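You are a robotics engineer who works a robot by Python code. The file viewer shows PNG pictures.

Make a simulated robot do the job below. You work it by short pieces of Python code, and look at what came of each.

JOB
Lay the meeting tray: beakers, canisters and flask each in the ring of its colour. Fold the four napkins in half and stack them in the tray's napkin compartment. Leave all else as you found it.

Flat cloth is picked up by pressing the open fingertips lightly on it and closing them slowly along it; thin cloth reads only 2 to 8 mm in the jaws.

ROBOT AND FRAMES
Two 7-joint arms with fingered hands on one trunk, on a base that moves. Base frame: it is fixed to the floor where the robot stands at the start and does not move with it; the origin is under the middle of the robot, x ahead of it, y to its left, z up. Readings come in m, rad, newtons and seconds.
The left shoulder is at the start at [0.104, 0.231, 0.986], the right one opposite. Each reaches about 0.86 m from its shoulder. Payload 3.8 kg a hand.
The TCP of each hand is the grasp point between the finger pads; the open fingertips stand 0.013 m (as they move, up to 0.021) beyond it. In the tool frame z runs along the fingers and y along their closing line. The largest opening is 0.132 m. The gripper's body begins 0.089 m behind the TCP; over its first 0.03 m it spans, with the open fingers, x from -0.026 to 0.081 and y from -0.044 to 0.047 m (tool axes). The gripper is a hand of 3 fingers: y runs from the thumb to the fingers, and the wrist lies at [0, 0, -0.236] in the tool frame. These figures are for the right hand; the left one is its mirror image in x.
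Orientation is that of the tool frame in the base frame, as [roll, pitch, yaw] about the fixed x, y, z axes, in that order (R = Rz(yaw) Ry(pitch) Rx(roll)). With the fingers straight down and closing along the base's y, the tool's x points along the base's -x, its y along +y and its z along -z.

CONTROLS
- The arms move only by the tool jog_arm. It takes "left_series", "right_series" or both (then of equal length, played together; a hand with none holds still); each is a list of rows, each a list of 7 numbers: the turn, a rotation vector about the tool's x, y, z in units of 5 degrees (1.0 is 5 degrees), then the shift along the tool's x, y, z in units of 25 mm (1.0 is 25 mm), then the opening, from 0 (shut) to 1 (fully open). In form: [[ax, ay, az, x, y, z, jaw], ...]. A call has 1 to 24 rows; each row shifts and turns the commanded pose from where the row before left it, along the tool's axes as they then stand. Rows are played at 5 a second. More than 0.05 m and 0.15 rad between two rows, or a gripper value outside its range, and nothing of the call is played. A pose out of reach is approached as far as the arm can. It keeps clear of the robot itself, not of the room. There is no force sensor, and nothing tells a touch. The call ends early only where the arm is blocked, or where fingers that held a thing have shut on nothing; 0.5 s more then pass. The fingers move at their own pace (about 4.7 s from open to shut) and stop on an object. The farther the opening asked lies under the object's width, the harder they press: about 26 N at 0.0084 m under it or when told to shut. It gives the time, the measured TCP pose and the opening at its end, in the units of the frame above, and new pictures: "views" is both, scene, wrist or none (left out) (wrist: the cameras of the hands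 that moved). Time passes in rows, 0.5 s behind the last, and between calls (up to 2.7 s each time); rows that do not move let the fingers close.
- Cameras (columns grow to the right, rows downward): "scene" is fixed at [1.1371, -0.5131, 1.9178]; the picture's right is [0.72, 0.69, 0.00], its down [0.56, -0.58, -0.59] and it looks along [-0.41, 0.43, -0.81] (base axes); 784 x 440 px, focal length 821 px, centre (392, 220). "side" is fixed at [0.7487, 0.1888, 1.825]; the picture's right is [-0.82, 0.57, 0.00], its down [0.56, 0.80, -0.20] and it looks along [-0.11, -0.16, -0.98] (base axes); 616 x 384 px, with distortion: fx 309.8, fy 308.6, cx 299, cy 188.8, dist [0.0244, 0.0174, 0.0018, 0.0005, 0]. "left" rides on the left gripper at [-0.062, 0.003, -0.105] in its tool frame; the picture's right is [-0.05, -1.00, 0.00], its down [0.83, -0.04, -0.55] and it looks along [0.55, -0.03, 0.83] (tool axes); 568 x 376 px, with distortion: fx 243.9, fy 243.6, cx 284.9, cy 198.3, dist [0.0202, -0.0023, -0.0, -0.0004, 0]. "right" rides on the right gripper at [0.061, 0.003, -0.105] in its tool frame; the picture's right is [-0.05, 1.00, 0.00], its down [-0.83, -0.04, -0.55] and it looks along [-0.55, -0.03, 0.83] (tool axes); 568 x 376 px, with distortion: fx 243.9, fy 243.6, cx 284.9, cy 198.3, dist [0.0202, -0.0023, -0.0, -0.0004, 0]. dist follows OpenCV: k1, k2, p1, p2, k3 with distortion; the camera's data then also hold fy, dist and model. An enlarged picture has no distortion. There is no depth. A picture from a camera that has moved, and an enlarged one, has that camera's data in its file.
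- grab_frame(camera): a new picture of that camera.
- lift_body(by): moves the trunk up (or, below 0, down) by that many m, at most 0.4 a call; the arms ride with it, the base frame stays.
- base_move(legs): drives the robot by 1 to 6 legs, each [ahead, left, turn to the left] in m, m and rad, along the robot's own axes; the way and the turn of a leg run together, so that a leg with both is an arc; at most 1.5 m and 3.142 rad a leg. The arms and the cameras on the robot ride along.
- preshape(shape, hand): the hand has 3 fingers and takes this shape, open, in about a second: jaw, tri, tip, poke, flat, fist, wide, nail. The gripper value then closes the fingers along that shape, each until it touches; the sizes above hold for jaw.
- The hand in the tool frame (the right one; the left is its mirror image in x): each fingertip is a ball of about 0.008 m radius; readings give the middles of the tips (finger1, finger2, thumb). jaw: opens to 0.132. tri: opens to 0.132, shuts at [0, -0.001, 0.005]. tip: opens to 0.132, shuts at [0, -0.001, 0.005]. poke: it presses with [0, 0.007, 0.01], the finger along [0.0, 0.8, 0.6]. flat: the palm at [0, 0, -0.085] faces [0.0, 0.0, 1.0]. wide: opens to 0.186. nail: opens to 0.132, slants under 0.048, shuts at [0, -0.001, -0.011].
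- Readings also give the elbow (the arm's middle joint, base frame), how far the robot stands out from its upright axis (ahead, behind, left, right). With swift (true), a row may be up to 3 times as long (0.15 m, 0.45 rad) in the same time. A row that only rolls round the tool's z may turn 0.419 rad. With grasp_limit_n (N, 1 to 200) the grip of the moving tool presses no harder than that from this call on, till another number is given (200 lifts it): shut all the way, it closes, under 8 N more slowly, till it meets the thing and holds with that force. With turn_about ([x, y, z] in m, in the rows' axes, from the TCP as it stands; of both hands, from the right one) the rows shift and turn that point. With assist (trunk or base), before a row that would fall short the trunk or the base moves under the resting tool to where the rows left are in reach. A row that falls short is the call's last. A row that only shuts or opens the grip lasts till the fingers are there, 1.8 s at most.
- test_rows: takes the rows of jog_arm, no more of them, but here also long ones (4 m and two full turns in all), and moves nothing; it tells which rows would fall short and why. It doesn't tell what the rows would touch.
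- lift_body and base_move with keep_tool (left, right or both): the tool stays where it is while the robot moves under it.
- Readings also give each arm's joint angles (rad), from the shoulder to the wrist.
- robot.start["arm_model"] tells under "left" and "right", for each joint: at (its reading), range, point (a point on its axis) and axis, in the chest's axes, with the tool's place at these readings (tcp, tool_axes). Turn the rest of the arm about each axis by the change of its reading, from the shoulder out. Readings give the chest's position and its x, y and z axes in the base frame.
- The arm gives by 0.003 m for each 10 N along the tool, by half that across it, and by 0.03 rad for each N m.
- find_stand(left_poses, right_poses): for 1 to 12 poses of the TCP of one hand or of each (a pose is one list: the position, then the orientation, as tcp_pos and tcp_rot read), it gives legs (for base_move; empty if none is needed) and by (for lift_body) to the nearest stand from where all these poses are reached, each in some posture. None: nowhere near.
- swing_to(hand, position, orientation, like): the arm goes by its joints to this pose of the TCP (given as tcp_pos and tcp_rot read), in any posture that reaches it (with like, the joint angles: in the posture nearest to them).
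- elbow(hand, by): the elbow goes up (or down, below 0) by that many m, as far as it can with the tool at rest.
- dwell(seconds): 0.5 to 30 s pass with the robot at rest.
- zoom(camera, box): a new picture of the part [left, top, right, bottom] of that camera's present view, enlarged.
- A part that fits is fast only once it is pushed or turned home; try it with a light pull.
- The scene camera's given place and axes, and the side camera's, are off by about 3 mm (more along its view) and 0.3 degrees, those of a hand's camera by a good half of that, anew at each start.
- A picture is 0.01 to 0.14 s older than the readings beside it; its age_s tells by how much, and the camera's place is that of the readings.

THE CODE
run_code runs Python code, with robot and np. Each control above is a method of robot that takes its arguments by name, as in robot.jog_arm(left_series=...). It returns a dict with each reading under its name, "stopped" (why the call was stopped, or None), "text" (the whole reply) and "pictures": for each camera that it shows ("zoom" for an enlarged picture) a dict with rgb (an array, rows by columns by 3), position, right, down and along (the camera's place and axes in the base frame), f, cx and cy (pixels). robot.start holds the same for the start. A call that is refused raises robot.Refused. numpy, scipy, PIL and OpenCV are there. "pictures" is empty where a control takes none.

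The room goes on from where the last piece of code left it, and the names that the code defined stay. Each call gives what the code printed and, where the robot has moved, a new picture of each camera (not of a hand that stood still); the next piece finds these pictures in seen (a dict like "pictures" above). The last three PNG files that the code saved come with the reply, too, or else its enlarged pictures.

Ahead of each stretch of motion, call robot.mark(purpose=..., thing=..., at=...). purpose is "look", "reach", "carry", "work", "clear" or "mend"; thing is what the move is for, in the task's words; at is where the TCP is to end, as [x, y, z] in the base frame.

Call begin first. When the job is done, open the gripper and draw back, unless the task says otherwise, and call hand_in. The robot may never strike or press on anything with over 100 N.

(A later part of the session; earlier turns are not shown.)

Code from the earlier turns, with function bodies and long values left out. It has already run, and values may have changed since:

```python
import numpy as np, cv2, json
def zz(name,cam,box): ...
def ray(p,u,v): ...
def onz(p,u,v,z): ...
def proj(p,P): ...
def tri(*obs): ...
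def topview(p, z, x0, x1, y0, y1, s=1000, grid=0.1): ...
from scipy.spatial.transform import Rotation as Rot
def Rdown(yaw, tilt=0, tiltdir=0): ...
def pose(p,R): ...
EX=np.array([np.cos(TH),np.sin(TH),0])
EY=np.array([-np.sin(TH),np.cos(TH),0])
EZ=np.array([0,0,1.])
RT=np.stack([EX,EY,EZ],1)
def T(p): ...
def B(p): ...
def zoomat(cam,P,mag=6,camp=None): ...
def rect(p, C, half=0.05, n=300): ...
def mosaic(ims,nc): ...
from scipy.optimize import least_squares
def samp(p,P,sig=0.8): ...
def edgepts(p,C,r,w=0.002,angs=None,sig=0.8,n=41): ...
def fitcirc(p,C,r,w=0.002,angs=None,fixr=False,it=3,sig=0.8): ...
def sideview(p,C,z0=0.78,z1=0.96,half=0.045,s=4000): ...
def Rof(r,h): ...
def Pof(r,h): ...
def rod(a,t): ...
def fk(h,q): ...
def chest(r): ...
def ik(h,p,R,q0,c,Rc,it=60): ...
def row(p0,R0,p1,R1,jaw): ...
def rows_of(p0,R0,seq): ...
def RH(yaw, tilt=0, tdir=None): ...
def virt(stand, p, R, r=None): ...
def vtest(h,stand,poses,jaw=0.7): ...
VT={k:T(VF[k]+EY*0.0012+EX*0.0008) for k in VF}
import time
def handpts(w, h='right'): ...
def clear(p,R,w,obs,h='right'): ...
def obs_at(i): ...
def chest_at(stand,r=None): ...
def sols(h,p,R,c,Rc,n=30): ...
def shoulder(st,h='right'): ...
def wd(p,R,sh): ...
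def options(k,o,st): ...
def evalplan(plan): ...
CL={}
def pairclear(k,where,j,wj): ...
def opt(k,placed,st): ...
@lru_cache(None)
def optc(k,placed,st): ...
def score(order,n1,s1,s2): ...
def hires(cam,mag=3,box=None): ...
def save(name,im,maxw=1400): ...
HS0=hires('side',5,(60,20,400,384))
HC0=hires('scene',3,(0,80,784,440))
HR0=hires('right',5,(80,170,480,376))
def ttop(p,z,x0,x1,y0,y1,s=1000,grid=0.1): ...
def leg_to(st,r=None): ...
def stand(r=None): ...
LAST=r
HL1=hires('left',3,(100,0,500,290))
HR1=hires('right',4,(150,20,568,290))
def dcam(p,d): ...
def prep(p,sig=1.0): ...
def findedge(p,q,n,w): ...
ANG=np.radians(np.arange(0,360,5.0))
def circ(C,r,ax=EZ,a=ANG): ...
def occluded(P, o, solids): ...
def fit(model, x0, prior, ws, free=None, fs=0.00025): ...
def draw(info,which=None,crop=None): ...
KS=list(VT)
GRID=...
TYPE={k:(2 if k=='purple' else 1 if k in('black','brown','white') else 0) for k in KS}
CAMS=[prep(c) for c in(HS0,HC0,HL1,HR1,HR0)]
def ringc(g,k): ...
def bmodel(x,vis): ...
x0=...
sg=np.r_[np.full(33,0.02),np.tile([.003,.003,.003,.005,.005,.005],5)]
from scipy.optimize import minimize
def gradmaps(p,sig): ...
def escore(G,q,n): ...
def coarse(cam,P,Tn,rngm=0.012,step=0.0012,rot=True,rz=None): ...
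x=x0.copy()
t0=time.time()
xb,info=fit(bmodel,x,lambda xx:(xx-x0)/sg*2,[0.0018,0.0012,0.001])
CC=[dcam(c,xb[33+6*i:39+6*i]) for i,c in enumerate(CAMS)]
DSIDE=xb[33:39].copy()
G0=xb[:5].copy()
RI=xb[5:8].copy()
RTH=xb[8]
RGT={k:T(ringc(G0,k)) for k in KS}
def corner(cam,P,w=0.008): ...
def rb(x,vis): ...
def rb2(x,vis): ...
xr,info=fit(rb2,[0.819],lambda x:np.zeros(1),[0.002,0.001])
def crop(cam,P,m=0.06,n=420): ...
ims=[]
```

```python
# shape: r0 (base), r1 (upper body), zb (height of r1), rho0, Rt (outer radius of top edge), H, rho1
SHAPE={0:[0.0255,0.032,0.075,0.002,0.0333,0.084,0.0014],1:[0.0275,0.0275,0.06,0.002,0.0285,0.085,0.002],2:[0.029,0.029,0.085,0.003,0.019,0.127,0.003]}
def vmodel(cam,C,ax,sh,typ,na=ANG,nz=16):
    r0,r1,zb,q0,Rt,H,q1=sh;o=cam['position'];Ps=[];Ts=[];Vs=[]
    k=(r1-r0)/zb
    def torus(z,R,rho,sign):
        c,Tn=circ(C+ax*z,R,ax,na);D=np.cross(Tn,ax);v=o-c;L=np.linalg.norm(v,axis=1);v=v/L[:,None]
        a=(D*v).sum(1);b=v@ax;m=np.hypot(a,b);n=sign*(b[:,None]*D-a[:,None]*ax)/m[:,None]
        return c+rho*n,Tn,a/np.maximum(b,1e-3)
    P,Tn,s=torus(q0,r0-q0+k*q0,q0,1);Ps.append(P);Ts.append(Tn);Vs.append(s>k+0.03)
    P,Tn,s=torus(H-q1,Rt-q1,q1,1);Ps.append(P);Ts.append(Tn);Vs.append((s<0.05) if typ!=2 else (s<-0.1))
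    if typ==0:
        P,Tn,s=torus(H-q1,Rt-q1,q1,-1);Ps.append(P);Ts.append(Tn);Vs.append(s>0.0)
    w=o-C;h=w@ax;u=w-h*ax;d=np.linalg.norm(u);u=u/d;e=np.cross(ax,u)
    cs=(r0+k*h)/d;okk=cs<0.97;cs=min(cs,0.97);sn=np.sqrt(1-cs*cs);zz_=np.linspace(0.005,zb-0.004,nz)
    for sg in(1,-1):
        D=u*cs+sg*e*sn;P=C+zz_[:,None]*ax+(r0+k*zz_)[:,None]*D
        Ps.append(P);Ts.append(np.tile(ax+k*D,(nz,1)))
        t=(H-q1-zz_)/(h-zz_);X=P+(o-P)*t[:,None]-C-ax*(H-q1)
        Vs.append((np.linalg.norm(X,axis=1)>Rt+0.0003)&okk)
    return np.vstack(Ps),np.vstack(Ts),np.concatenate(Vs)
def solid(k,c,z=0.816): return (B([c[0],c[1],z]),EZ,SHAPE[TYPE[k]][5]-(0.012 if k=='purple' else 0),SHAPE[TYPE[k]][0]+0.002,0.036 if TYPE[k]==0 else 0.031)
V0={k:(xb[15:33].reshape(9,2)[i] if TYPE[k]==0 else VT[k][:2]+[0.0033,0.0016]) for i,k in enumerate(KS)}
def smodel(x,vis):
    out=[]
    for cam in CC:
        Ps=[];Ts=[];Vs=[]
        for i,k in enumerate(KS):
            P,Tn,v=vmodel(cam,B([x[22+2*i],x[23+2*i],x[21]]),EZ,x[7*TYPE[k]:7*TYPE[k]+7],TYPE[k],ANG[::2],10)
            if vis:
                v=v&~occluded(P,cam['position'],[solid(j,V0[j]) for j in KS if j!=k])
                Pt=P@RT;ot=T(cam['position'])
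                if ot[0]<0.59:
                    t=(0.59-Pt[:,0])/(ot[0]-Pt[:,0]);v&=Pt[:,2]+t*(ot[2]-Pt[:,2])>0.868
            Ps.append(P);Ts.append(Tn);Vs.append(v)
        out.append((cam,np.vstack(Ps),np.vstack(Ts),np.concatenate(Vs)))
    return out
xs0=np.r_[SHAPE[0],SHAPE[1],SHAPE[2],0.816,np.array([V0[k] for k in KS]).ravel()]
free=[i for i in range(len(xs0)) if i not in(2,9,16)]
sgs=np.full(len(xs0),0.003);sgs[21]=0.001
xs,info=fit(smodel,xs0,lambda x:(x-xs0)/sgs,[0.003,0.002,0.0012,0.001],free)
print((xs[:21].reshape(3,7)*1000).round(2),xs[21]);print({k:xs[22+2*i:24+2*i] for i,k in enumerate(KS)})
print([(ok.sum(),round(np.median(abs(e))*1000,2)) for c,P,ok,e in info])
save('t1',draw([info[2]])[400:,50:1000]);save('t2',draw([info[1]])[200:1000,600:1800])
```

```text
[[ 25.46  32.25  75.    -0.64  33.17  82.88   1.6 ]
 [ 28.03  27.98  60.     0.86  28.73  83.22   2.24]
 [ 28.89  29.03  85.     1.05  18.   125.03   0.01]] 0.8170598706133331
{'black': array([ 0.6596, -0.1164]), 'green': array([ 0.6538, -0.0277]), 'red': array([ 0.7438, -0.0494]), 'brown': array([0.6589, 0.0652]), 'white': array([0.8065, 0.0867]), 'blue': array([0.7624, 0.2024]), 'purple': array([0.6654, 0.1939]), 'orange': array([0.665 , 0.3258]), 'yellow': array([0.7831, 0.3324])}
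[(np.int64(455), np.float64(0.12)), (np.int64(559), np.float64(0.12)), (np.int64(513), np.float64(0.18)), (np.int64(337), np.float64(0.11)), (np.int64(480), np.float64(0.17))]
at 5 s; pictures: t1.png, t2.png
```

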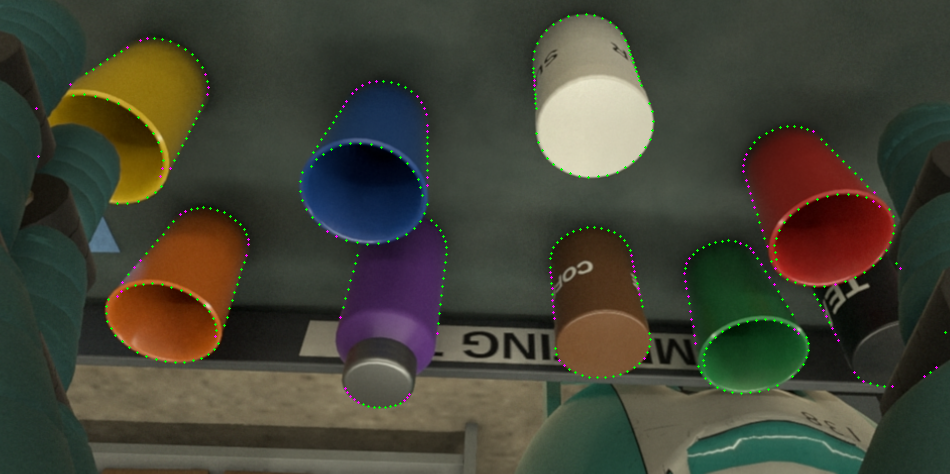

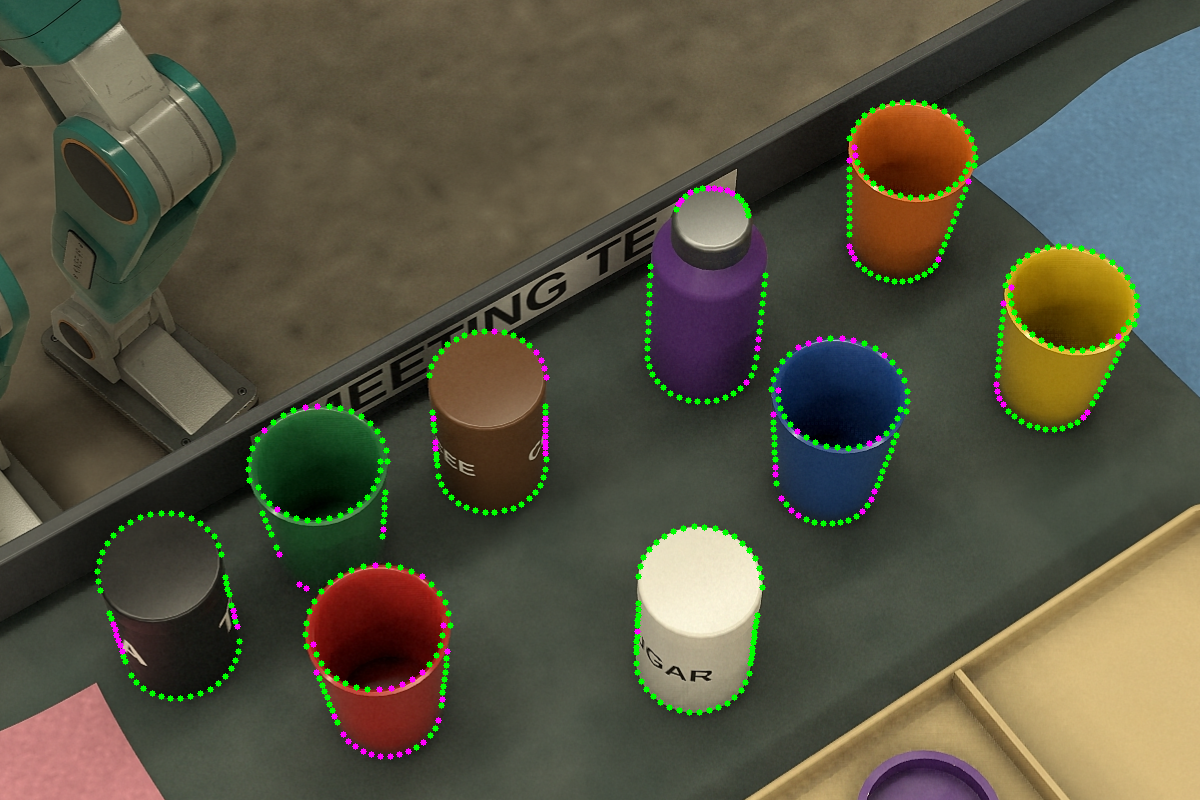

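```python
SHAPE={0:[0.0257,0.03225,0.075,0.0005,0.03317,0.0834,0.0016],1:[0.028,0.028,0.06,0.001,0.02873,0.0837,0.0022],2:[0.029,0.029,0.085,0.001,0.0187,0.126,0.002]}
ZT=0.8165;ZRF=0.8218;ZRT=G0[2]
VT={k:np.r_[xs[22+2*i:24+2*i],ZT] for i,k in enumerate(KS)}
VH={k:(0.944 if k=='purple' else 0.901) for k in KS}
GZ={k:(0.892 if k=='purple' else 0.882) for k in KS};CL.clear()
def blend(pts,rad):
    pts=[np.array(p,float) for p in pts];out=[pts[0]];idx=[0]
    for i in range(1,len(pts)-1):
        a,b,c=pts[i-1:i+2];r=rad[i-1] if hasattr(rad,'__len__') else rad
        la=np.linalg.norm(b-a);lc=np.linalg.norm(c-b)
        s=b+(a-b)/la*min(r,la*(0.95 if i==1 else 0.5));e=b+(c-b)/lc*min(r,lc*(0.95 if i==len(pts)-2 else 0.5))
        for t in np.linspace(0,1,21): out.append((1-t)**2*s+2*t*(1-t)*b+t*t*e)
    out.append(pts[-1]);return np.array(out)
def prof(n,acc=0.3):
    t=np.linspace(0,1,401);v=np.minimum(1,np.minimum(t,1-t)/acc);v=np.sin(v*np.pi/2)+0.05;s=np.cumsum(v);s=(s-s[0])/(s[-1]-s[0])
    return np.interp(np.arange(1,n+1)/n,t,s)
def path(pts,R0,R1,j0,j1=None,n=None,rad=0.05,rr=(0,1),vmax=0.04,wmax=0.13,jr=(0,0.3)):
    C=blend(pts,rad);L=np.r_[0,np.cumsum(np.linalg.norm(np.diff(C,axis=0),axis=1))];rv=Rot.from_matrix(R1@R0.T).as_rotvec();j1=j0 if j1 is None else j1
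    def mk(n):
        out=[]
        for s in prof(n):
            p=np.array([np.interp(s*L[-1],L,C[:,i]) for i in range(3)]) if L[-1]>1e-9 else C[0]
            u=np.clip((s-rr[0])/(rr[1]-rr[0]),0,1)
            if rr!=(0,1):u=0.5*u+0.5*u*u*(3-2*u)
            out.append((p,Rot.from_rotvec(rv*u).as_matrix()@R0,j0+(j1-j0)*np.clip((s-jr[0])/(jr[1]-jr[0]),0,1)))
        return out
    if n: return mk(n)
    for n in range(2,80):
        sq=mk(n);r=np.array(rows_of(C[0],R0,sq))
        if np.linalg.norm(r[:,3:6],axis=1).max()*0.025<=vmax and np.radians(np.linalg.norm(r[:,:3],axis=1).max()*5)<=wmax: return sq
def cur(h): return Pof(LAST,h),Rof(LAST,h)
def series(**seqs):
    kw={h+'_series':rows_of(*cur(h),s) for h,s in seqs.items()}
    n=max(len(v) for v in kw.values())
    for v in kw.values():
        while len(v)<n: v.append([0,0,0,0,0,0,v[-1][6]])
    return kw
def check(**seqs):
    kw=series(**seqs);n=len(list(kw.values())[0])
    if n>24:
        kw=series(**{h:[s[min(i,len(s)-1)] for i in np.round(np.linspace(0,n-1,24)).astype(int)] for h,s in seqs.items()})
    t=robot.test_rows(**kw)['text'];return '; '.join(l for l in t.split('\n') if 'fingertips at' not in l)
def go(extra={},**seqs):
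    global LAST
    kw=series(**seqs);n=len(list(kw.values())[0])
    for i in range(0,n,24):
        LAST=robot.jog_arm(**{k:v[i:i+24] for k,v in kw.items()},**extra)
        if LAST['stopped']: print('STOPPED',LAST['stopped']);break
    for h,s in seqs.items():
        p,R=cur(h);print(h,n,'rows; at',T(p),'err mm',(T(p-s[-1][0])*1000).round(1),'deg',round(np.degrees(Rot.from_matrix(R.T@s[-1][1]).magnitude()),2),'open',LAST[h+'_opening'],'q',LAST[h+'_joint angles'],'elbow',T(LAST[h+'_elbow']).round(2))
    return LAST
def J(w): return float(np.clip(w/0.132,0,1))
OFF={'right':np.array([-0.0015,-0.0036,-0.0008]),'left':np.array([0,0.002,0.002])}   # true minus told
k='red';R1=RH(0,25);g=B([VT[k][0],VT[k][1],GZ[k]])-OFF['right']
p0,R0=cur('right');pre=g+EZ*0.05
sr=path([p0,pre+EZ*0.09,pre],R0,R1,1,J(0.088),rad=0.08,rr=(0,0.9),jr=(0,0.4))
pl,Rl=cur('left');sl=path([pl,B([0.84,0.40,1.09])],Rl,Rl,1,n=len(sr))
print(len(sr),check(right=sr,left=sl))
print(check(right=sr+[(g,R1,0.6),(g+EZ*0.11,R1,0.6),(B([RGT[k][0],RGT[k][1],0.99]),RH(5,25),0.5),(B([RGT[k][0],RGT[k][1],0.886]),RH(5,25),0.5)],left=sl))
robot.mark(purpose='reach',thing='red beaker',at=g.tolist())
go(right=sr,left=sl);
```

```text
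11 every row is in reach
every row is in reach
right 11 rows; at [ 0.7442 -0.0452  0.9331] err mm [-0.3  0.4  0.3] deg 0.14 open 0.0857 q [2.464, 0.595, -1.412, 2.248, 1.559, -1.545, 0.62] elbow [ 0.78 -0.3   1.22]
left 11 rows; at [0.8406 0.4003 1.0897] err mm [ 0.6  0.3 -0.3] deg 0.13 open 0.1319 q [2.534, 1.785, -1.569, 1.461, -1.283, 2.023, -1.321] elbow [0.58 0.44 1.19]
at 8 s; pictures: scene, right, left, side
```

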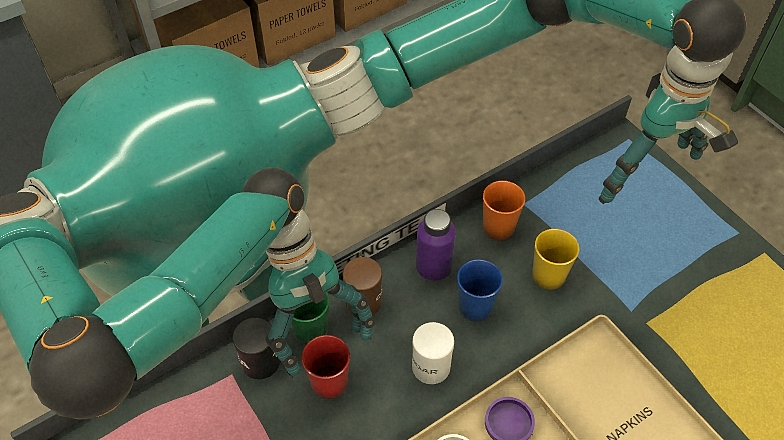

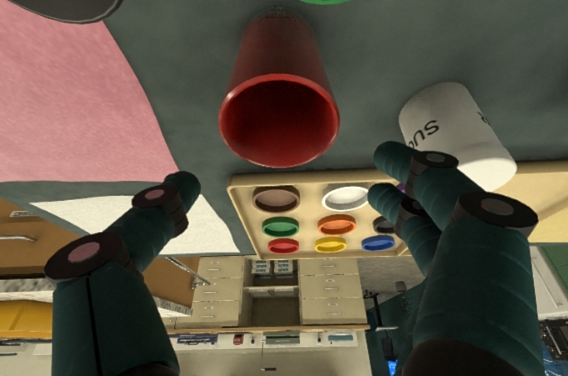

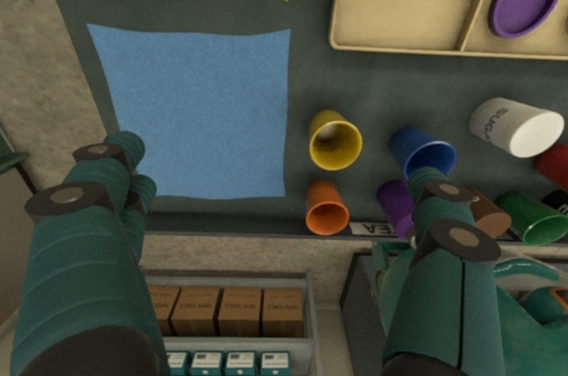

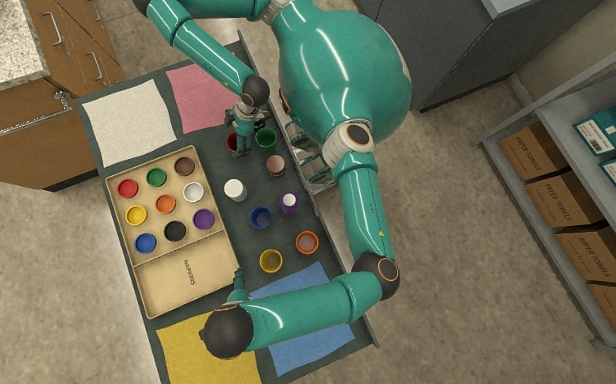

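```python
POS={k:VT[k].copy() for k in KS}   # base centres, table axes
INRING=set()
def static(cam,vis,skip=(),extra=()):
    Ps=[];Ts=[];Vs=[];o=cam['position']
    sol={k:solid(k,POS[k],POS[k][2]) for k in KS if k not in skip}
    for k in KS:
        C=ringc(G0,k)
        for rr in((RI[TYPE[k]]+RTH,) if k in INRING else (RI[TYPE[k]],RI[TYPE[k]]+RTH)):
            P,Tn=circ(C,rr);Ps.append(P);Ts.append(Tn)
            if vis: Vs.append(~occluded(P,o,[s for j,s in sol.items() if j!=k]+([(B(POS[k]),EZ,0.083,SHAPE[TYPE[k]][0]+0.0005,0.034 if TYPE[k]==0 else 0.0295)] if k in sol else [])+list(extra)))
        if k not in skip:
            P,Tn,v=vmodel(cam,B(POS[k]),EZ,SHAPE[TYPE[k]],TYPE[k],ANG[::2],10)
            if vis:
                v=v&~occluded(P,o,[s for j,s in sol.items() if j!=k]+list(extra))
                if k in INRING: v&=P[:,2]>ZRT+0.004
                if TYPE[k]==0: v&=P[:,2]>POS[k][2]+0.02
                Vs.append(v)
            Ps.append(P);Ts.append(Tn)
    return np.vstack(Ps),np.vstack(Ts),(np.concatenate(Vs) if vis else None)
def locate(h,mag=3,box=None,skip=(),extra=(),cam0=None,show=None,rngm=0.007):
    c0=prep(cam0 or hires(h,mag,box));d0=np.r_[OFF[h],0,0,0];c1=dcam(c0,d0)
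    P,Tn,v=static(c1,True,skip,extra);d=coarse(c1,P[v],Tn[v],rngm,0.001,rot=False)+d0
    def m(x,vis):
        c=dcam(c0,x);return [(c,)+static(c,vis,skip,extra)]
    x,info=fit(m,d,lambda x:(x-d0)/np.array([.004]*3+[.006]*3),[0.002,0.0015,0.001,0.0007])
    c,P,ok,e=info[0];print('cam',h,'shift(table) mm',(T(x[:3])*1000).round(2),'rot mrad',(T(x[3:])*1000).round(1),'n',ok.sum(),'med',round(np.median(abs(e))*1000,3),'in',round(np.mean(abs(e)<4e-4),2))
    if show: save(show,draw(info))
    return c0,c,x
c0,cR,dR=locate('right',3,(60,0,540,290),show='t1')
def intool(c0,h):
    p,R=cur(h);return R.T@(c0['position']-p),R.T@np.stack([c0['right'],c0['down'],c0['along']],1)
print(intool(c0,'right'),LAST['right_fingertips'])
# finger tips drawn with the told camera
im=c0['rgb'].copy();p,R=cur('right')
for t in LAST['right_fingertips']:
    X=p+R@np.array(t);d=X-c0['position'];d/=np.linalg.norm(d);P,_=circ(X,0.008,d)
    for u,v in proj(c0,P): cv2.circle(im,(int(u),int(v)),1,(255,255,0),-1)
save('t2',im[300:800,150:1350])
```

```text
cam right shift(table) mm [ 3.34 -1.67 -1.54] rot mrad [-6.4 -8.1 -3. ] n 1050 med 0.083 in 0.9
(array([ 0.0622,  0.0036, -0.1051]), array([[-0.052 , -0.8299, -0.5554],
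       [ 0.9986, -0.0434, -0.0289],
       [-0.    , -0.5562,  0.8311]])) [[0.0122, 0.0525, 0.0046], [-0.0116, 0.0515, 0.0045], [-0.0007, -0.0524, 0.0038]]
at 8 s; pictures: t1.png, t2.png
```

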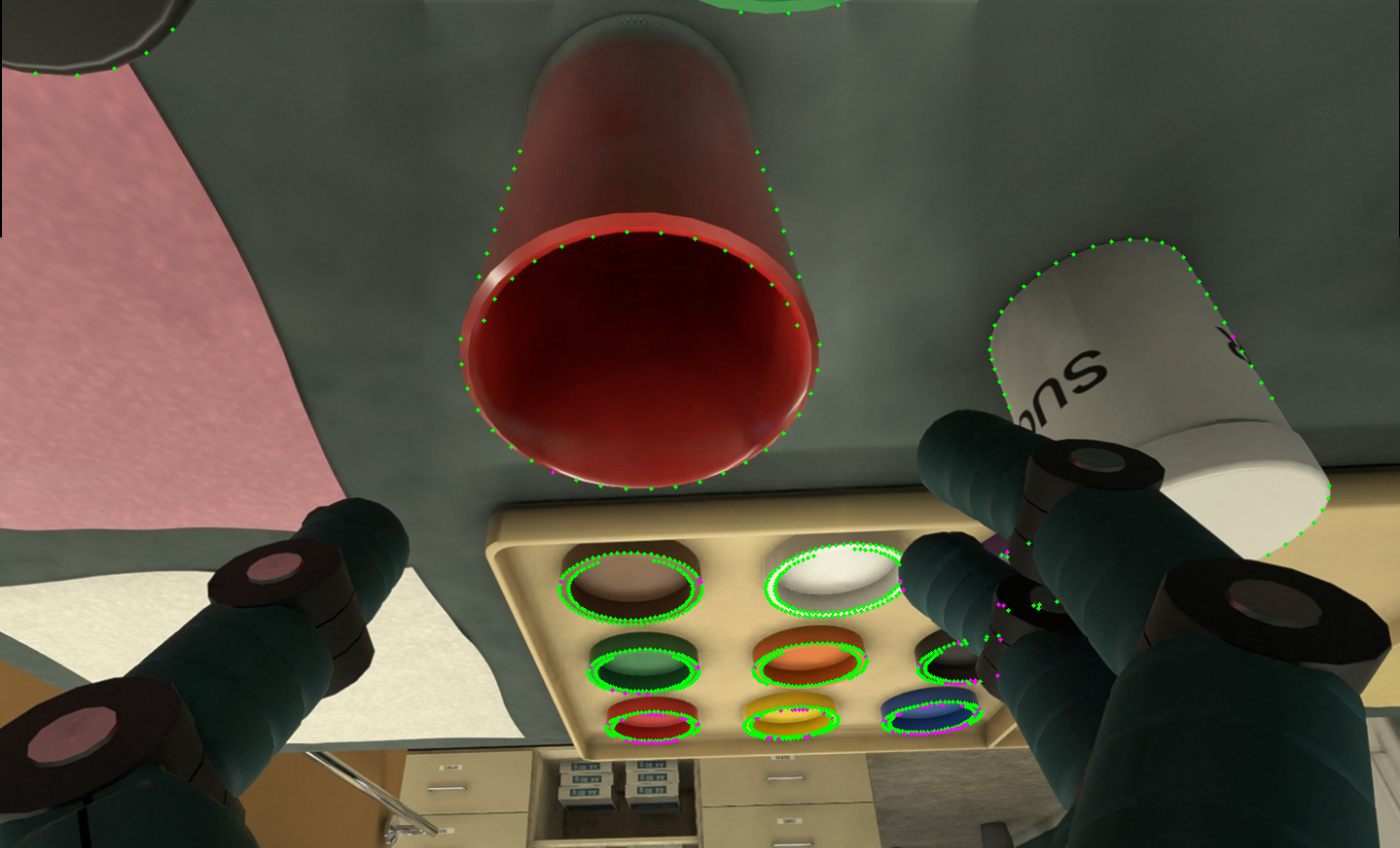

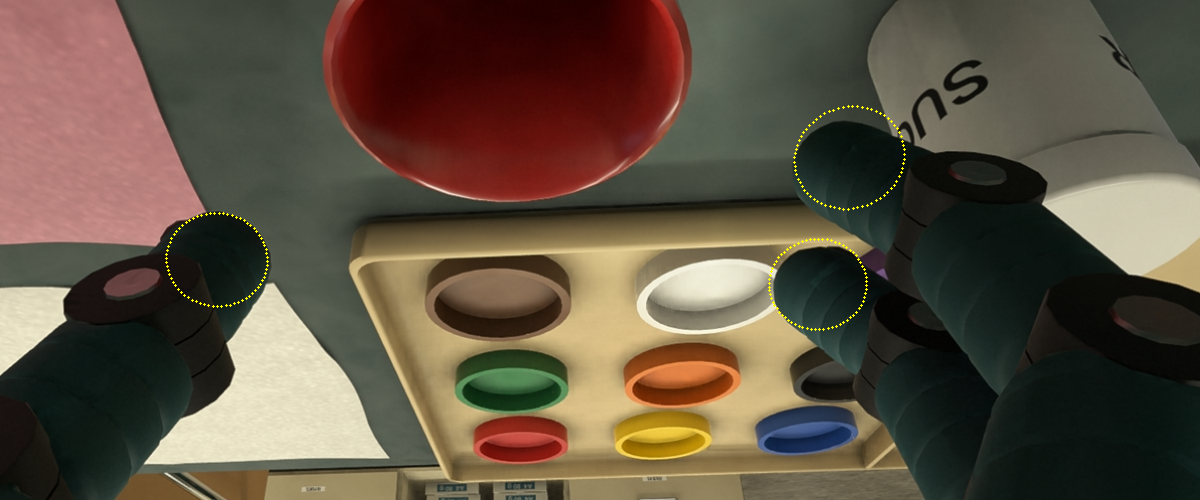

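```python
s=c0['rgb'].shape[1]/1400;p,R=cur('right')
for nm,uv,xx in(('f1 dip',(1097,459),0.0225),('f1 pip',(1275,603),0.0245),('th dip',(275,568),0.0105),('th pip',(72,735),0.0125),('f1 dip edge',(1165,470),0.0225),('f1 pip edge',(1388,630),0.0245),('th dip edge',(208,590),0.0105)):
    o,d=ray(c0,uv[0]*s,uv[1]*s);o=R.T@(o-p);d=R.T@d;print(nm,o+d*(xx-o[0])/d[0])
def truepose(h,c0,d):
    p,R=cur(h);Rd=Rot.from_rotvec(d[3:]).as_matrix();return c0['position']+d[:3]+Rd@(p-c0['position']),Rd@R
pt,Rt=truepose('right',c0,dR);print(T(pt),VT['red'])
z=zoomat('scene',p+[0,0,0.03],4);save('t1',z)
z2=zoomat('side',p+[0,0,0.03],6);save('t2',z2)
```

```text
f1 dip [ 0.0225  0.0557 -0.0235]
f1 pip [ 0.0245  0.0533 -0.0564]
th dip [ 0.0105 -0.0523 -0.021 ]
th pip [ 0.0125 -0.0573 -0.0542]
f1 dip edge [ 0.0225  0.0617 -0.0273]
f1 pip edge [ 0.0245  0.0591 -0.0604]
th dip edge [ 0.0105 -0.0593 -0.0258]
[ 0.748  -0.0476  0.9324] [ 0.7438 -0.0494  0.8165]
at 8 s; pictures: t1.png, t2.png
```

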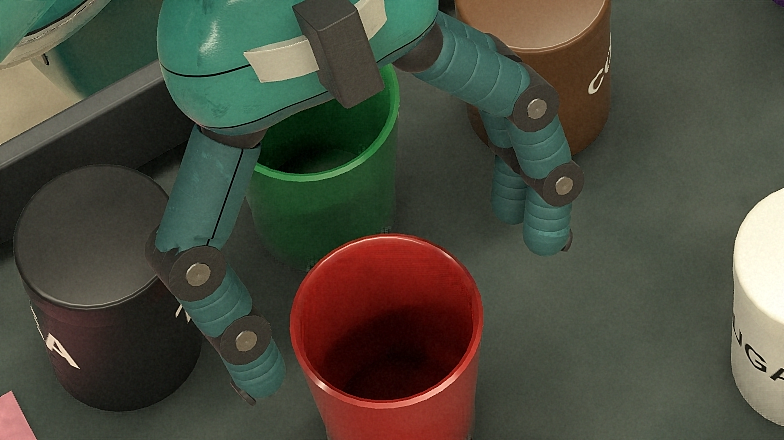

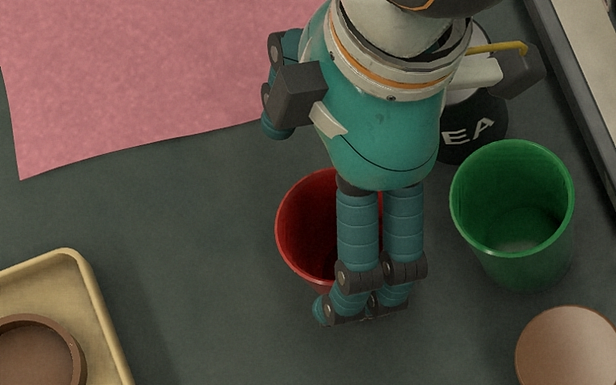

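```python
def handpts(w,h='right'):
    P=[]
    for x,sg in((0.012,1),(-0.012,1),(0,-1)):
        a=np.array([x,sg*(w/2+0.008),0.005]);m=np.array([x,sg*(w/2+0.012),-0.023]);b=np.array([x,sg*(w/2*0.8+0.025),-0.056]);c=np.array([x,sg*0.033,-0.095])
        for t in np.linspace(0,1,4): P.append(np.r_[a+(m-a)*t,0.009+0.002*t])
        for t in np.linspace(0,1,4)[1:]: P.append(np.r_[m+(b-m)*t,0.011+0.002*t])
        for t in np.linspace(0,1,5)[1:]: P.append(np.r_[b+(c-b)*t,0.013])
    for x in(-0.026,0.0,0.03,0.055,0.081):
        for y in(-0.044,-0.02,0,0.02,0.047):
            if x>0.04 and abs(y)>0.03: continue
            P.append([x,y,-0.089,0.0]);P.append([x,y,-0.12,0.0])
    for z in(-0.15,-0.19,-0.236): P.append([0,0,z,0.045])
    P=np.array(P)
    if h=='left':P[:,0]*=-1
    return P
CL.clear()
MID=np.array([-0.001,0,0.0045])   # middle between the pads, in the camera-based tool frame
def grasp(k,c0,d,Rg,h='right',force=8):
    pt,Rt=truepose(h,c0,d);p,R=cur(h)
    tgt=B([POS[k][0],POS[k][1],GZ[k]]);m=Rg@MID;m[2]=0;tgt=tgt-m
    dp=tgt-pt;R1=Rg@Rt.T@R
    print('step',T(dp)*1000,'clear',clear(tgt,Rg,LAST[h+'_opening'],{j:POS[j] for j in KS if j!=k}))
    j=J(LAST[h+'_opening']+0.002)
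    sq=path([p,p+np.array([dp[0],dp[1],dp[2]*0.35]),p+dp],R,R1,j,n=4,rad=0.01,rr=(0,0.5))
    sq+=[(p+dp,R1,j),(p+dp,R1,0)]
    go(dict(grasp_limit_n=force),**{h:sq})
    OFF[h]=d[:3].copy()
grasp('red',c0,dR,RH(0,25))
print(LAST['text'])
```

```text
step [ -7.0899  -1.8529 -50.4036] clear (np.float64(0.02572796513973475), 'green')
right 6 rows; at [ 0.7371 -0.0475  0.8826] err mm [ 0.  -0.5 -0.1] deg 0.23 open 0.056 q [2.398, 0.543, -1.51, 2.297, 1.426, -1.496, 0.71] elbow [ 0.79 -0.29  1.19]
time_s: 11.1
left_tcp_pos: [0.9055, 0.2167, 1.0897]
left_tcp_rot: [-3.138, -0.001, 2.929]
left_opening: 0.1319
left_shape: jaw
left_fingertips: [[-0.0121, 0.0739, 0.0054], [0.012, 0.0742, 0.0054], [0.0002, -0.0749, 0.0031]]
left_joint angles: [2.541, 1.785, -1.576, 1.463, -1.283, 2.023, -1.321]
left_elbow: [0.657, 0.3102, 1.189]
right_tcp_pos: [0.7111, -0.1997, 0.8826]
right_tcp_rot: [3.134, 0.428, 2.936]
right_opening: 0.056
right_shape: jaw
right_fingertips: [[0.0122, 0.0356, 0.0049], [-0.0117, 0.035, 0.0047], [-0.0004, -0.0371, 0.0044]]
right_joint angles: [2.398, 0.543, -1.51, 2.297, 1.426, -1.496, 0.71]
right_elbow: [0.7071, -0.4501, 1.1909]
right joints allow a turn about the tool's z of: [2.269, -3.665]
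trunk travel left (down, up): [-0.365, 0.116]
robot x, y, heading: [0.3685, -0.1628, -0.213]
stands out: [0.53, 0.28, 0.59, 0.3]
chest position: [0.4114, -0.1719, 1.0642]
chest axes: [[0.865, -0.1871, -0.4656], [0.2115, 0.9774, 0.0], [0.4551, -0.0984, 0.885]]
at 11 s; pictures: scene, right, side
```

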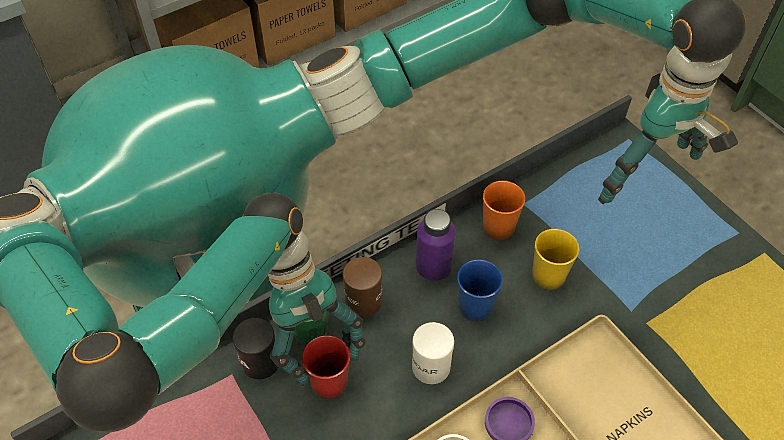

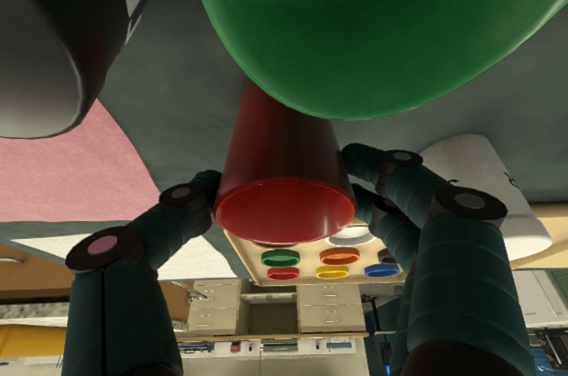

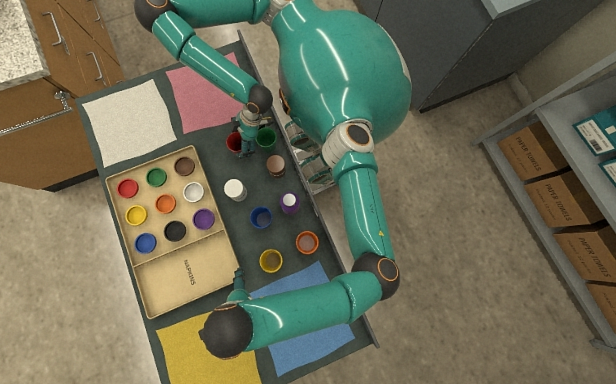

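```python
def carry(k,Rp_yaw,h='right',lift=0.06,hover=0.008,via=None,dry=False):
    p,R=cur(h);Rz=Rot.from_euler('z',Rp_yaw,degrees=True).as_matrix()
    off=p-B(POS[k])                       # told TCP minus vessel base
    tgt=ringc(G0,k)+EZ*hover+Rz@(off+OFF[h])-OFF[h]
    zc=p[2]+lift;a=p.copy();a[2]=zc;b=tgt.copy();b[2]=zc
    pts=[p,a]+([B([v[0],v[1],zc]) for v in via] if via else [])+[b,tgt]
    sq=path(pts,R,Rz@R,0,rad=0.04,rr=(0.15,0.9) if abs(Rp_yaw)>1 else (0,1))
    t=check(**{h:sq+[(tgt-EZ*0.02,Rz@R,0)]});print(len(sq),t)
    if dry or 'every row' not in t: return sq
    robot.mark(purpose='carry',thing=NAME[k],at=(tgt-EZ*(hover+0.011)).tolist())
    go(**{h:sq})
NAME={'red':'red beaker','green':'green beaker','blue':'blue beaker','yellow':'yellow beaker','orange':'orange beaker','black':'black tea canister','brown':'brown coffee canister','white':'white sugar canister','purple':'purple flask'}
p,R=cur('right');INH=R.T@(B(POS['red'])-OFF['right']-p),R.T@EZ
carry('red',5)
```

```text
15 every row is in reach
right 15 rows; at [ 1.1252 -0.0674  0.9075] err mm [ 0.6 -0.8  0.8] deg 0.26 open 0.0558 q [2.19, 0.433, -1.468, 0.785, 1.485, -1.251, -0.798] elbow [ 0.8  -0.27  1.12]
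at 15 s; pictures: scene, right, side
```

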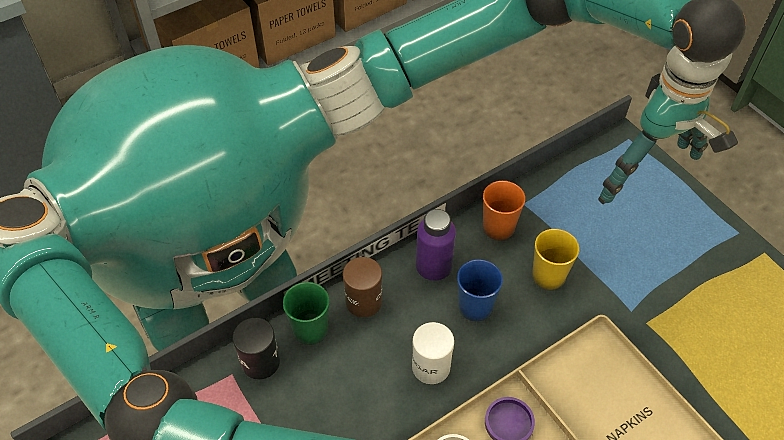

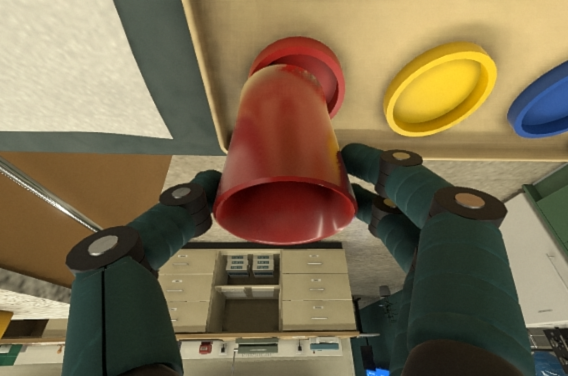

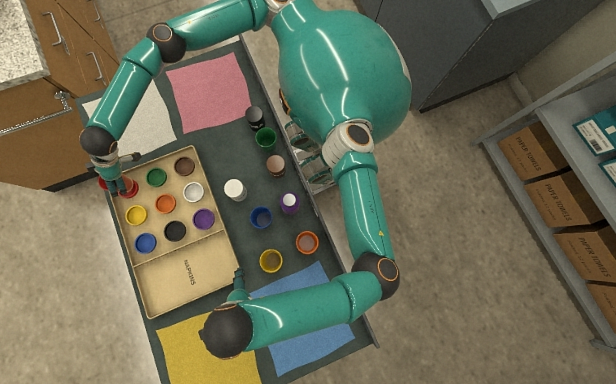

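```python
def axof(a,b):
    v=EZ+a*EX+b*EY;return v/np.linalg.norm(v)
def fingersolids(h):
    p,R=cur(h);H=handpts(LAST[h+'_opening'],h);H=H[(H[:,3]>0)];P=p+OFF[h]+H[:,:3]@R.T
    return P,H[:,3]
def occ_sph(P,o,Cs,rs):
    d=o-P;L=np.linalg.norm(d,axis=1);d=d/L[:,None];w=Cs[None]-P[:,None];t=(w*d[:,None]).sum(-1)
    return ((t>0)&(t<L[:,None])&((w*w).sum(-1)-t*t<rs[None]**2)).any(1)
def measure(k,h='right',inh=None,side=True,mag=3,box=(40,0,568,270),show=True,seated=False,rngm=0.008,c0=None):
    global MEAS
    p,R=cur(h);inh=inh or INH;C=p+OFF[h]+R@inh[0];ax=R@inh[1];ty=TYPE[k];sh=SHAPE[ty]
    c0=prep(c0 or hires(h,mag,box));c1=dcam(c0,np.r_[OFF[h],0,0,0])
    FS,FR=fingersolids(h)
    # 1: the vessel in the picture
    P,Tn,v=vmodel(c1,C,ax,sh,ty);v=v&~occ_sph(P,c1['position'],FS,FR*0.9)
    dv=coarse(c1,P[v],Tn[v],0.005,0.001,rot=False);C=C-dv[:3]
    def m1(x,vis):
        P,Tn,v=vmodel(c1,x[:3],axof(*x[3:]),sh,ty)
        return [(c1,P,Tn,v&~occ_sph(P,c1['position'],FS,FR*0.9) if vis else None)]
    x0=np.r_[C,T(ax)[:2]];x1,_=fit(m1,x0,lambda x:(x-x0)/[.004,.004,.004,.05,.05],[0.003,0.002,0.001])
    C=x1[:3];ax=axof(*x1[3:])
    sol=(C,ax,sh[5],sh[0]+0.0012,sh[4]+0.001 if ty!=2 else 0.030)
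    # 2: the camera against the rings
    P,Tn,v=static(c1,True,(k,),[sol]);v=v&~occ_sph(P,c1['position'],FS,FR*1.1)
    d=coarse(c1,P[v],Tn[v],rngm,0.001,rot=False);d0=np.r_[OFF[h],0,0,0]
    cs=None
    if side:
        cs=prep(dcam(zoomat('side',C+EZ*0.03,6),DSIDE),1.0)
    def m2(x,vis):
        c=dcam(c0,x[:6]);Cv=x[6:9];a=axof(*x[9:11]);s_=(Cv,a)+sol[2:]
        P,Tn,v=static(c,vis,(k,),[s_]);out=[(c,P,Tn,v&~occ_sph(P,c['position'],FS,FR*1.1) if vis else None)]
        for cc in[c]+([cs] if cs is not None and use_side else []):
            P,Tn,v=vmodel(cc,Cv,a,sh,ty)
            if vis:
                v=v&~occ_sph(P,cc['position'],FS,FR*(0.9 if cc is c else 1.1))&~occluded(P,cc['position'],[solid(j,POS[j],POS[j][2]) for j in KS if j!=k])
                if seated: v&=P[:,2]>ZRT+0.003
            out.append((cc,P,Tn,v))
        return out
    x0=np.r_[d+d0,C+d[:3],x1[3:]];xp=x0.copy();xp[:6]=d0
    pr=lambda x:(x-xp)/np.array([.004]*3+[.006]*3+[.01]*3+[.05]*2)
    use_side=False;x,info=fit(m2,x0,pr,[0.002,0.0012,0.0008])
    rc=ringc(G0,k);rep=lambda x:print('  base-ring mm',(T(x[6:9]-rc)*1000).round(2),'tilt deg',np.degrees(x[9:11]).round(2),'| cam',(T(x[:3])*1000).round(1),(T(x[3:6])*1000).round(1),[(int(ok.sum()),round(float(np.median(abs(e)))*1000,2)) for c,P,ok,e in info if ok.any()])
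    rep(x)
    if side:
        use_side=True;x,info=fit(m2,x,pr,[0.0015,0.001,0.0007]);rep(x)
    if show:
        im=draw(info[:2]);q=proj(info[0][0],x[6:9]+EZ*0.03)[0];l=int(max(0,q[0]-500));a=im[:,l:l+1100]
        if side:
            b=draw(info[2:]);b=cv2.resize(b[:,120:500],None,fx=a.shape[0]/b.shape[0],fy=a.shape[0]/b.shape[0]);a=np.hstack([a,b[:a.shape[0]]])
        save('meas',a,1700)
    MEAS=dict(k=k,h=h,c0=c0,x=x,C=x[6:9].copy(),ax=axof(*x[9:11]),cs=cs)
    return MEAS
M=measure('red')
```

```text
base-ring mm [-1.21 -9.16  8.1 ] tilt deg [0.28 0.51] | cam [ 3.3 -8.6 -1.6] [-11.2   1.3  -3.7] [(269, 0.16), (117, 0.12)]
  base-ring mm [-1.78 -8.7   8.01] tilt deg [0.55 0.18] | cam [ 3.1 -8.5 -1.7] [-11.    1.2  -4.7] [(267, 0.12), (116, 0.2), (54, 0.18)]
at 15 s; pictures: meas.png
```

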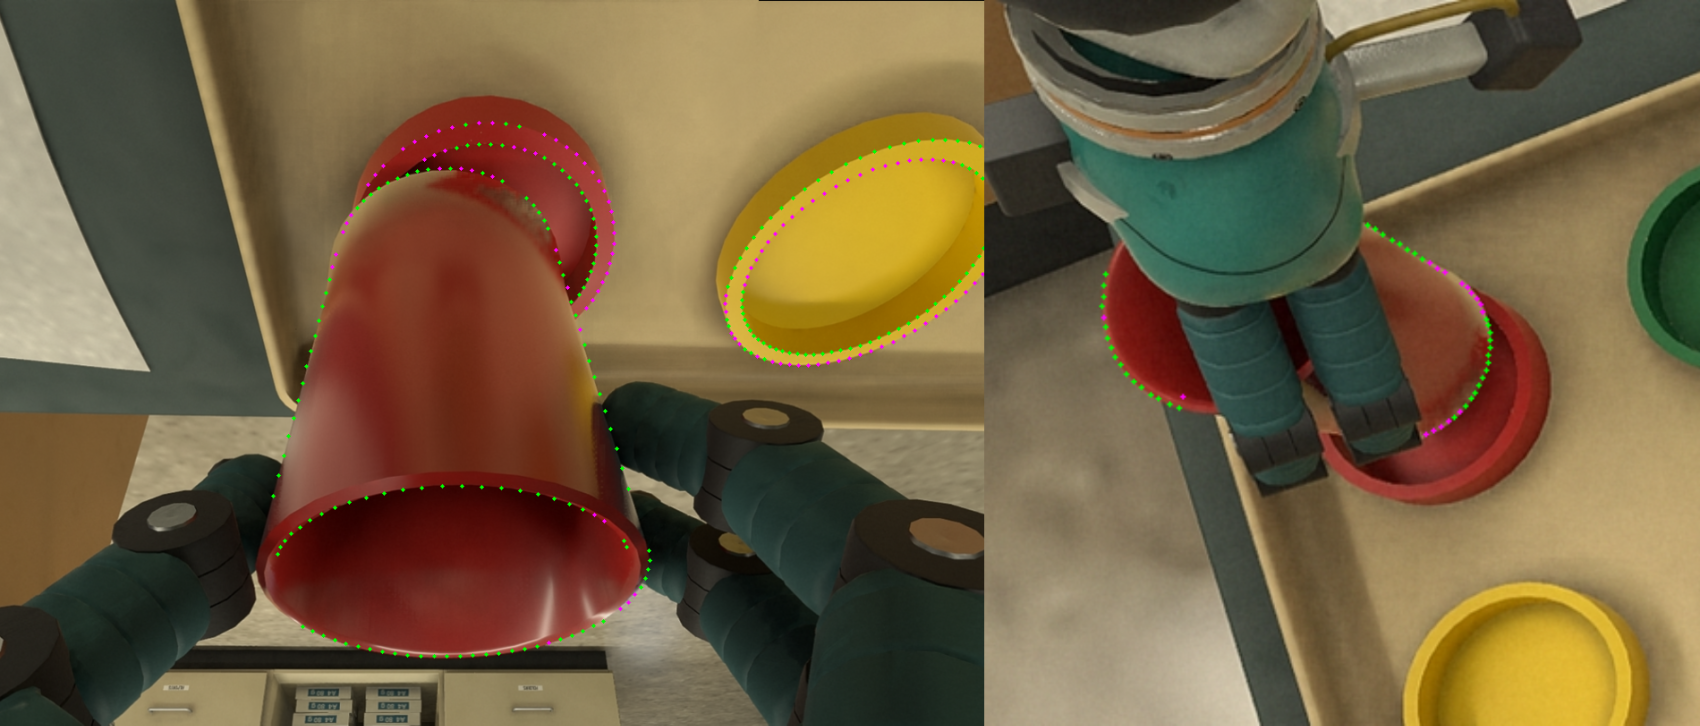

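```python
def static(cam,vis,skip=(),extra=()):
    Ps=[];Ts=[];Vs=[];o=cam['position']
    sol={k:solid(k,POS[k],POS[k][2]) for k in KS if k not in skip}
    for k in KS:
        C=ringc(G0,k);ri=RI[TYPE[k]];Cb=C.copy();Cb[2]=ZRF
        ss=[s for j,s in sol.items() if j!=k]+([(B(POS[k]),EZ,0.083,SHAPE[TYPE[k]][0]+0.001,0.034 if TYPE[k]==0 else 0.0295)] if k in sol else [])+list(extra)
        for cc,rr,kind in((C,ri,0),(C,ri+RTH,1),(Cb,ri+RTH,2)):
            P,Tn=circ(cc,rr);Ps.append(P);Ts.append(Tn)
            if vis:
                d=o-P;s=(d*(P-cc)).sum(1)/rr/d[:,2]
                v=~occluded(P,o,ss)
                if kind==2:v&=s>0.12
                if kind==0 and k in INRING: v&=False
                Vs.append(v)
        if k not in skip:
            P,Tn,v=vmodel(cam,B(POS[k]),EZ,SHAPE[TYPE[k]],TYPE[k],ANG[::2],10)
            if vis:
                v=v&~occluded(P,o,[s for j,s in sol.items() if j!=k]+list(extra))
                if k in INRING: v&=P[:,2]>ZRT+0.004
                if TYPE[k]==0: v&=P[:,2]>POS[k][2]+0.02
                Vs.append(v)
            Ps.append(P);Ts.append(Tn)
    return np.vstack(Ps),np.vstack(Ts),(np.concatenate(Vs) if vis else None)
c0=MEAS['c0'];cs=MEAS['cs'];FS,FR=fingersolids('right')
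def m3(x,vis):
    c=dcam(c0,x[:6]);Cv=x[6:9];a=axof(*x[9:11]);sh=x[11:18];s_=(Cv,a,0.083,0.027,0.034)
    P,Tn,v=static(c,vis,('red',),[s_]);out=[(c,P,Tn,v&~occ_sph(P,c['position'],FS,FR*1.1) if vis else None)]
    for cc in(c,cs):
        P,Tn,v=vmodel(cc,Cv,a,sh,0)
        out.append((cc,P,Tn,v&~occ_sph(P,cc['position'],FS,FR*0.9) if vis else None))
    for cam in CC[:4]:
        Ps=[];Ts=[];Vs=[]
        for k in KS:
            if TYPE[k]: continue
            P,Tn,v=vmodel(cam,B(VT[k]),EZ,sh,0,ANG[::3],8);Ps.append(P);Ts.append(Tn);Vs.append(v&(P[:,2]>0.826))
        out.append((cam,np.vstack(Ps),np.vstack(Ts),np.concatenate(Vs)))
    return out
x0=np.r_[MEAS['x'],0.0262,0.0321,0.075,0.002,0.03317,0.0834,0.0016]
xx,info=fit(m3,x0,lambda x:(x-x0)/np.array([.004]*3+[.01]*3+[.01]*3+[.05]*2+[0.002]*7),[0.002,0.0012,0.0008,0.0006],[i for i in range(18) if i!=13])
print(T(xx[6:9]-ringc(G0,'red'))*1000,np.degrees(xx[9:11]),T(xx[:3])*1000,T(xx[3:6])*1000,xx[11:]*1000,[(int(ok.sum()),round(float(np.median(abs(e)))*1000,2)) for c,P,ok,e in info if ok.any()])
save('t1',draw(info[:2])[:760,350:],1700);save('t2',cv2.resize(draw(info[2:3])[80:330,130:460],None,fx=3,fy=3))
```

```text
[-1.6801 -9.0676  8.0447] [0.4353 0.4912] [ 3.2499 -8.5841 -1.5882] [-10.9661   1.6558  -4.3336] [25.8014 31.9445 75.     -0.4186 33.1801 83.4823  1.6054] [(321, 0.07), (111, 0.16), (64, 0.14), (156, 0.11), (186, 0.11), (176, 0.16), (111, 0.12)]
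at 15 s; pictures: t1.png, t2.png
```

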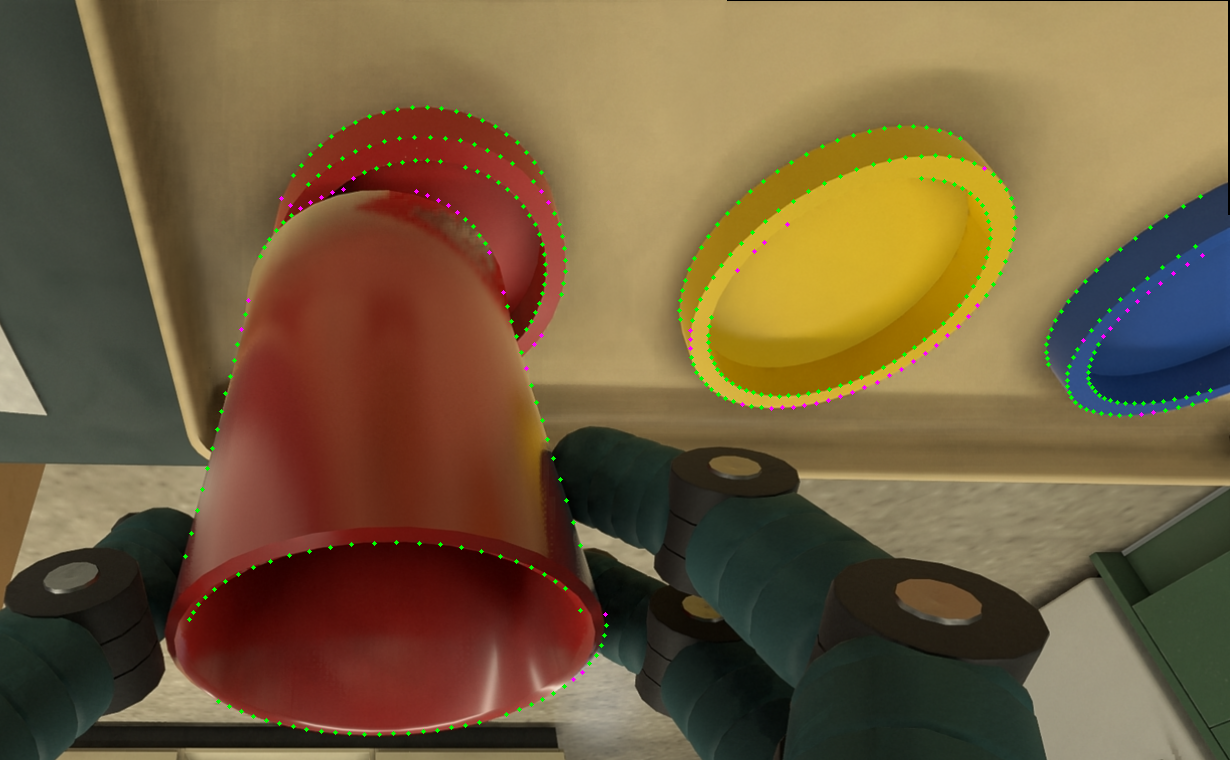

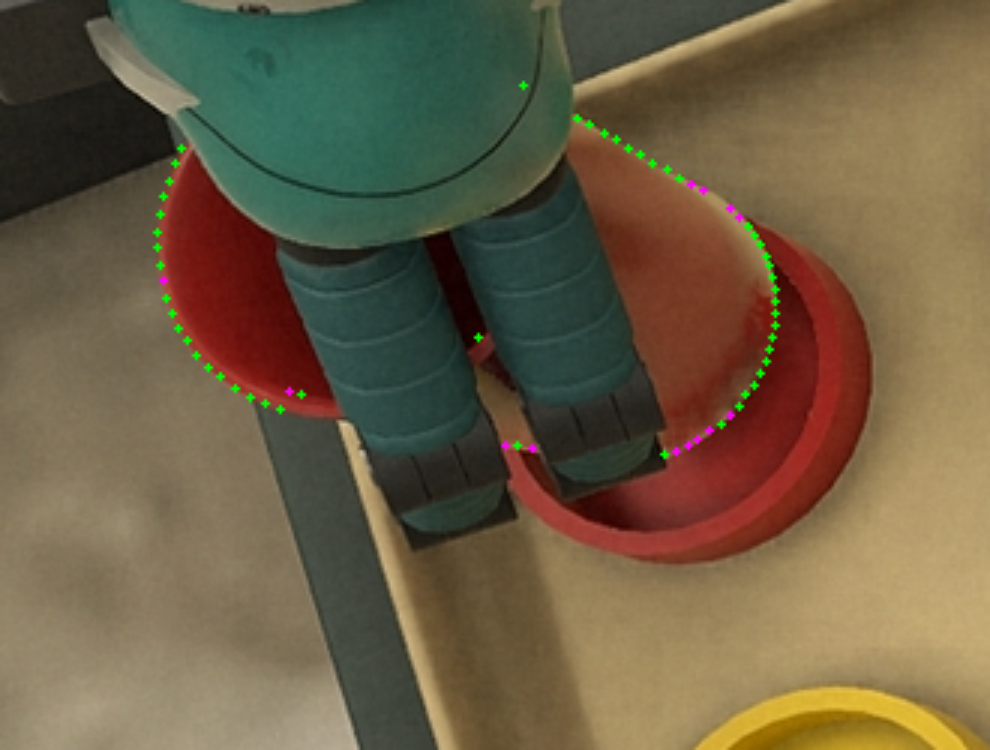

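```python
MEAS['C']=xx[6:9].copy();MEAS['ax']=axof(*xx[9:11]);MEAS['x']=xx[:11].copy()
def lower(dz_end,n=3,release=None,right_up=True):
    # move so that the vessel base ends dz_end above the ring top, centred and upright
    global INH
    h=MEAS['h'];k=MEAS['k'];p,R=cur(h);pt,Rt=truepose(h,MEAS['c0'],MEAS['x'][:6]);C=MEAS['C'];ax=MEAS['ax']
    OFF[h]=pt-p;INH=R.T@(C-pt),R.T@ax
    rv=np.cross(ax,EZ)
    if np.linalg.norm(rv)<np.radians(0.8) or not right_up: rv=rv*0
    Q=Rot.from_rotvec(rv).as_matrix();Ct=ringc(G0,k)+EZ*dz_end
    dp=Ct+Q@(pt-C)-pt;h0=C[2]-ZRT
    if dz_end<0 and h0>0:
        mid=dp.copy();mid[2]=-max(h0-0.002,0)*0.7
        sq=[(p+mid,Q@R,0)]*(2 if np.linalg.norm(dp[:2])>0.0012 else 1)+[(p+mid+(dp-mid)*s,Q@R,0) for s in np.linspace(0,1,n+1)[1:]]
    else: sq=[(p+dp*s,Rot.from_rotvec(rv*s).as_matrix()@R,0) for s in prof(n)]
    print('move mm',(T(dp)*1000).round(2),'turn',np.degrees(T(rv)).round(2))
    go(**{h:sq})
lower(0.002,2)
M=measure('red',rngm=0.003)
```

```text
move mm [ 1.68  9.07 -6.04] turn [0. 0. 0.]
right 2 rows; at [ 1.1271 -0.058   0.901 ] err mm [ 0.2  0.3 -0.5] deg 0.13 open 0.0558 q [2.185, 0.389, -1.464, 0.728, 1.482, -1.244, -0.813] elbow [ 0.8  -0.26  1.11]
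  base-ring mm [0.75 0.23 1.94] tilt deg [0.41 0.35] | cam [ 3.5 -8.8 -1.4] [-10.8   2.4  -3.7] [(352, 0.1), (122, 0.12)]
  base-ring mm [0.57 0.28 2.  ] tilt deg [0.47 0.3 ] | cam [ 3.5 -8.8 -1.4] [-10.9   2.4  -3.9] [(335, 0.08), (120, 0.14), (56, 0.18)]
at 15 s; pictures: scene, right, side, meas.png
```

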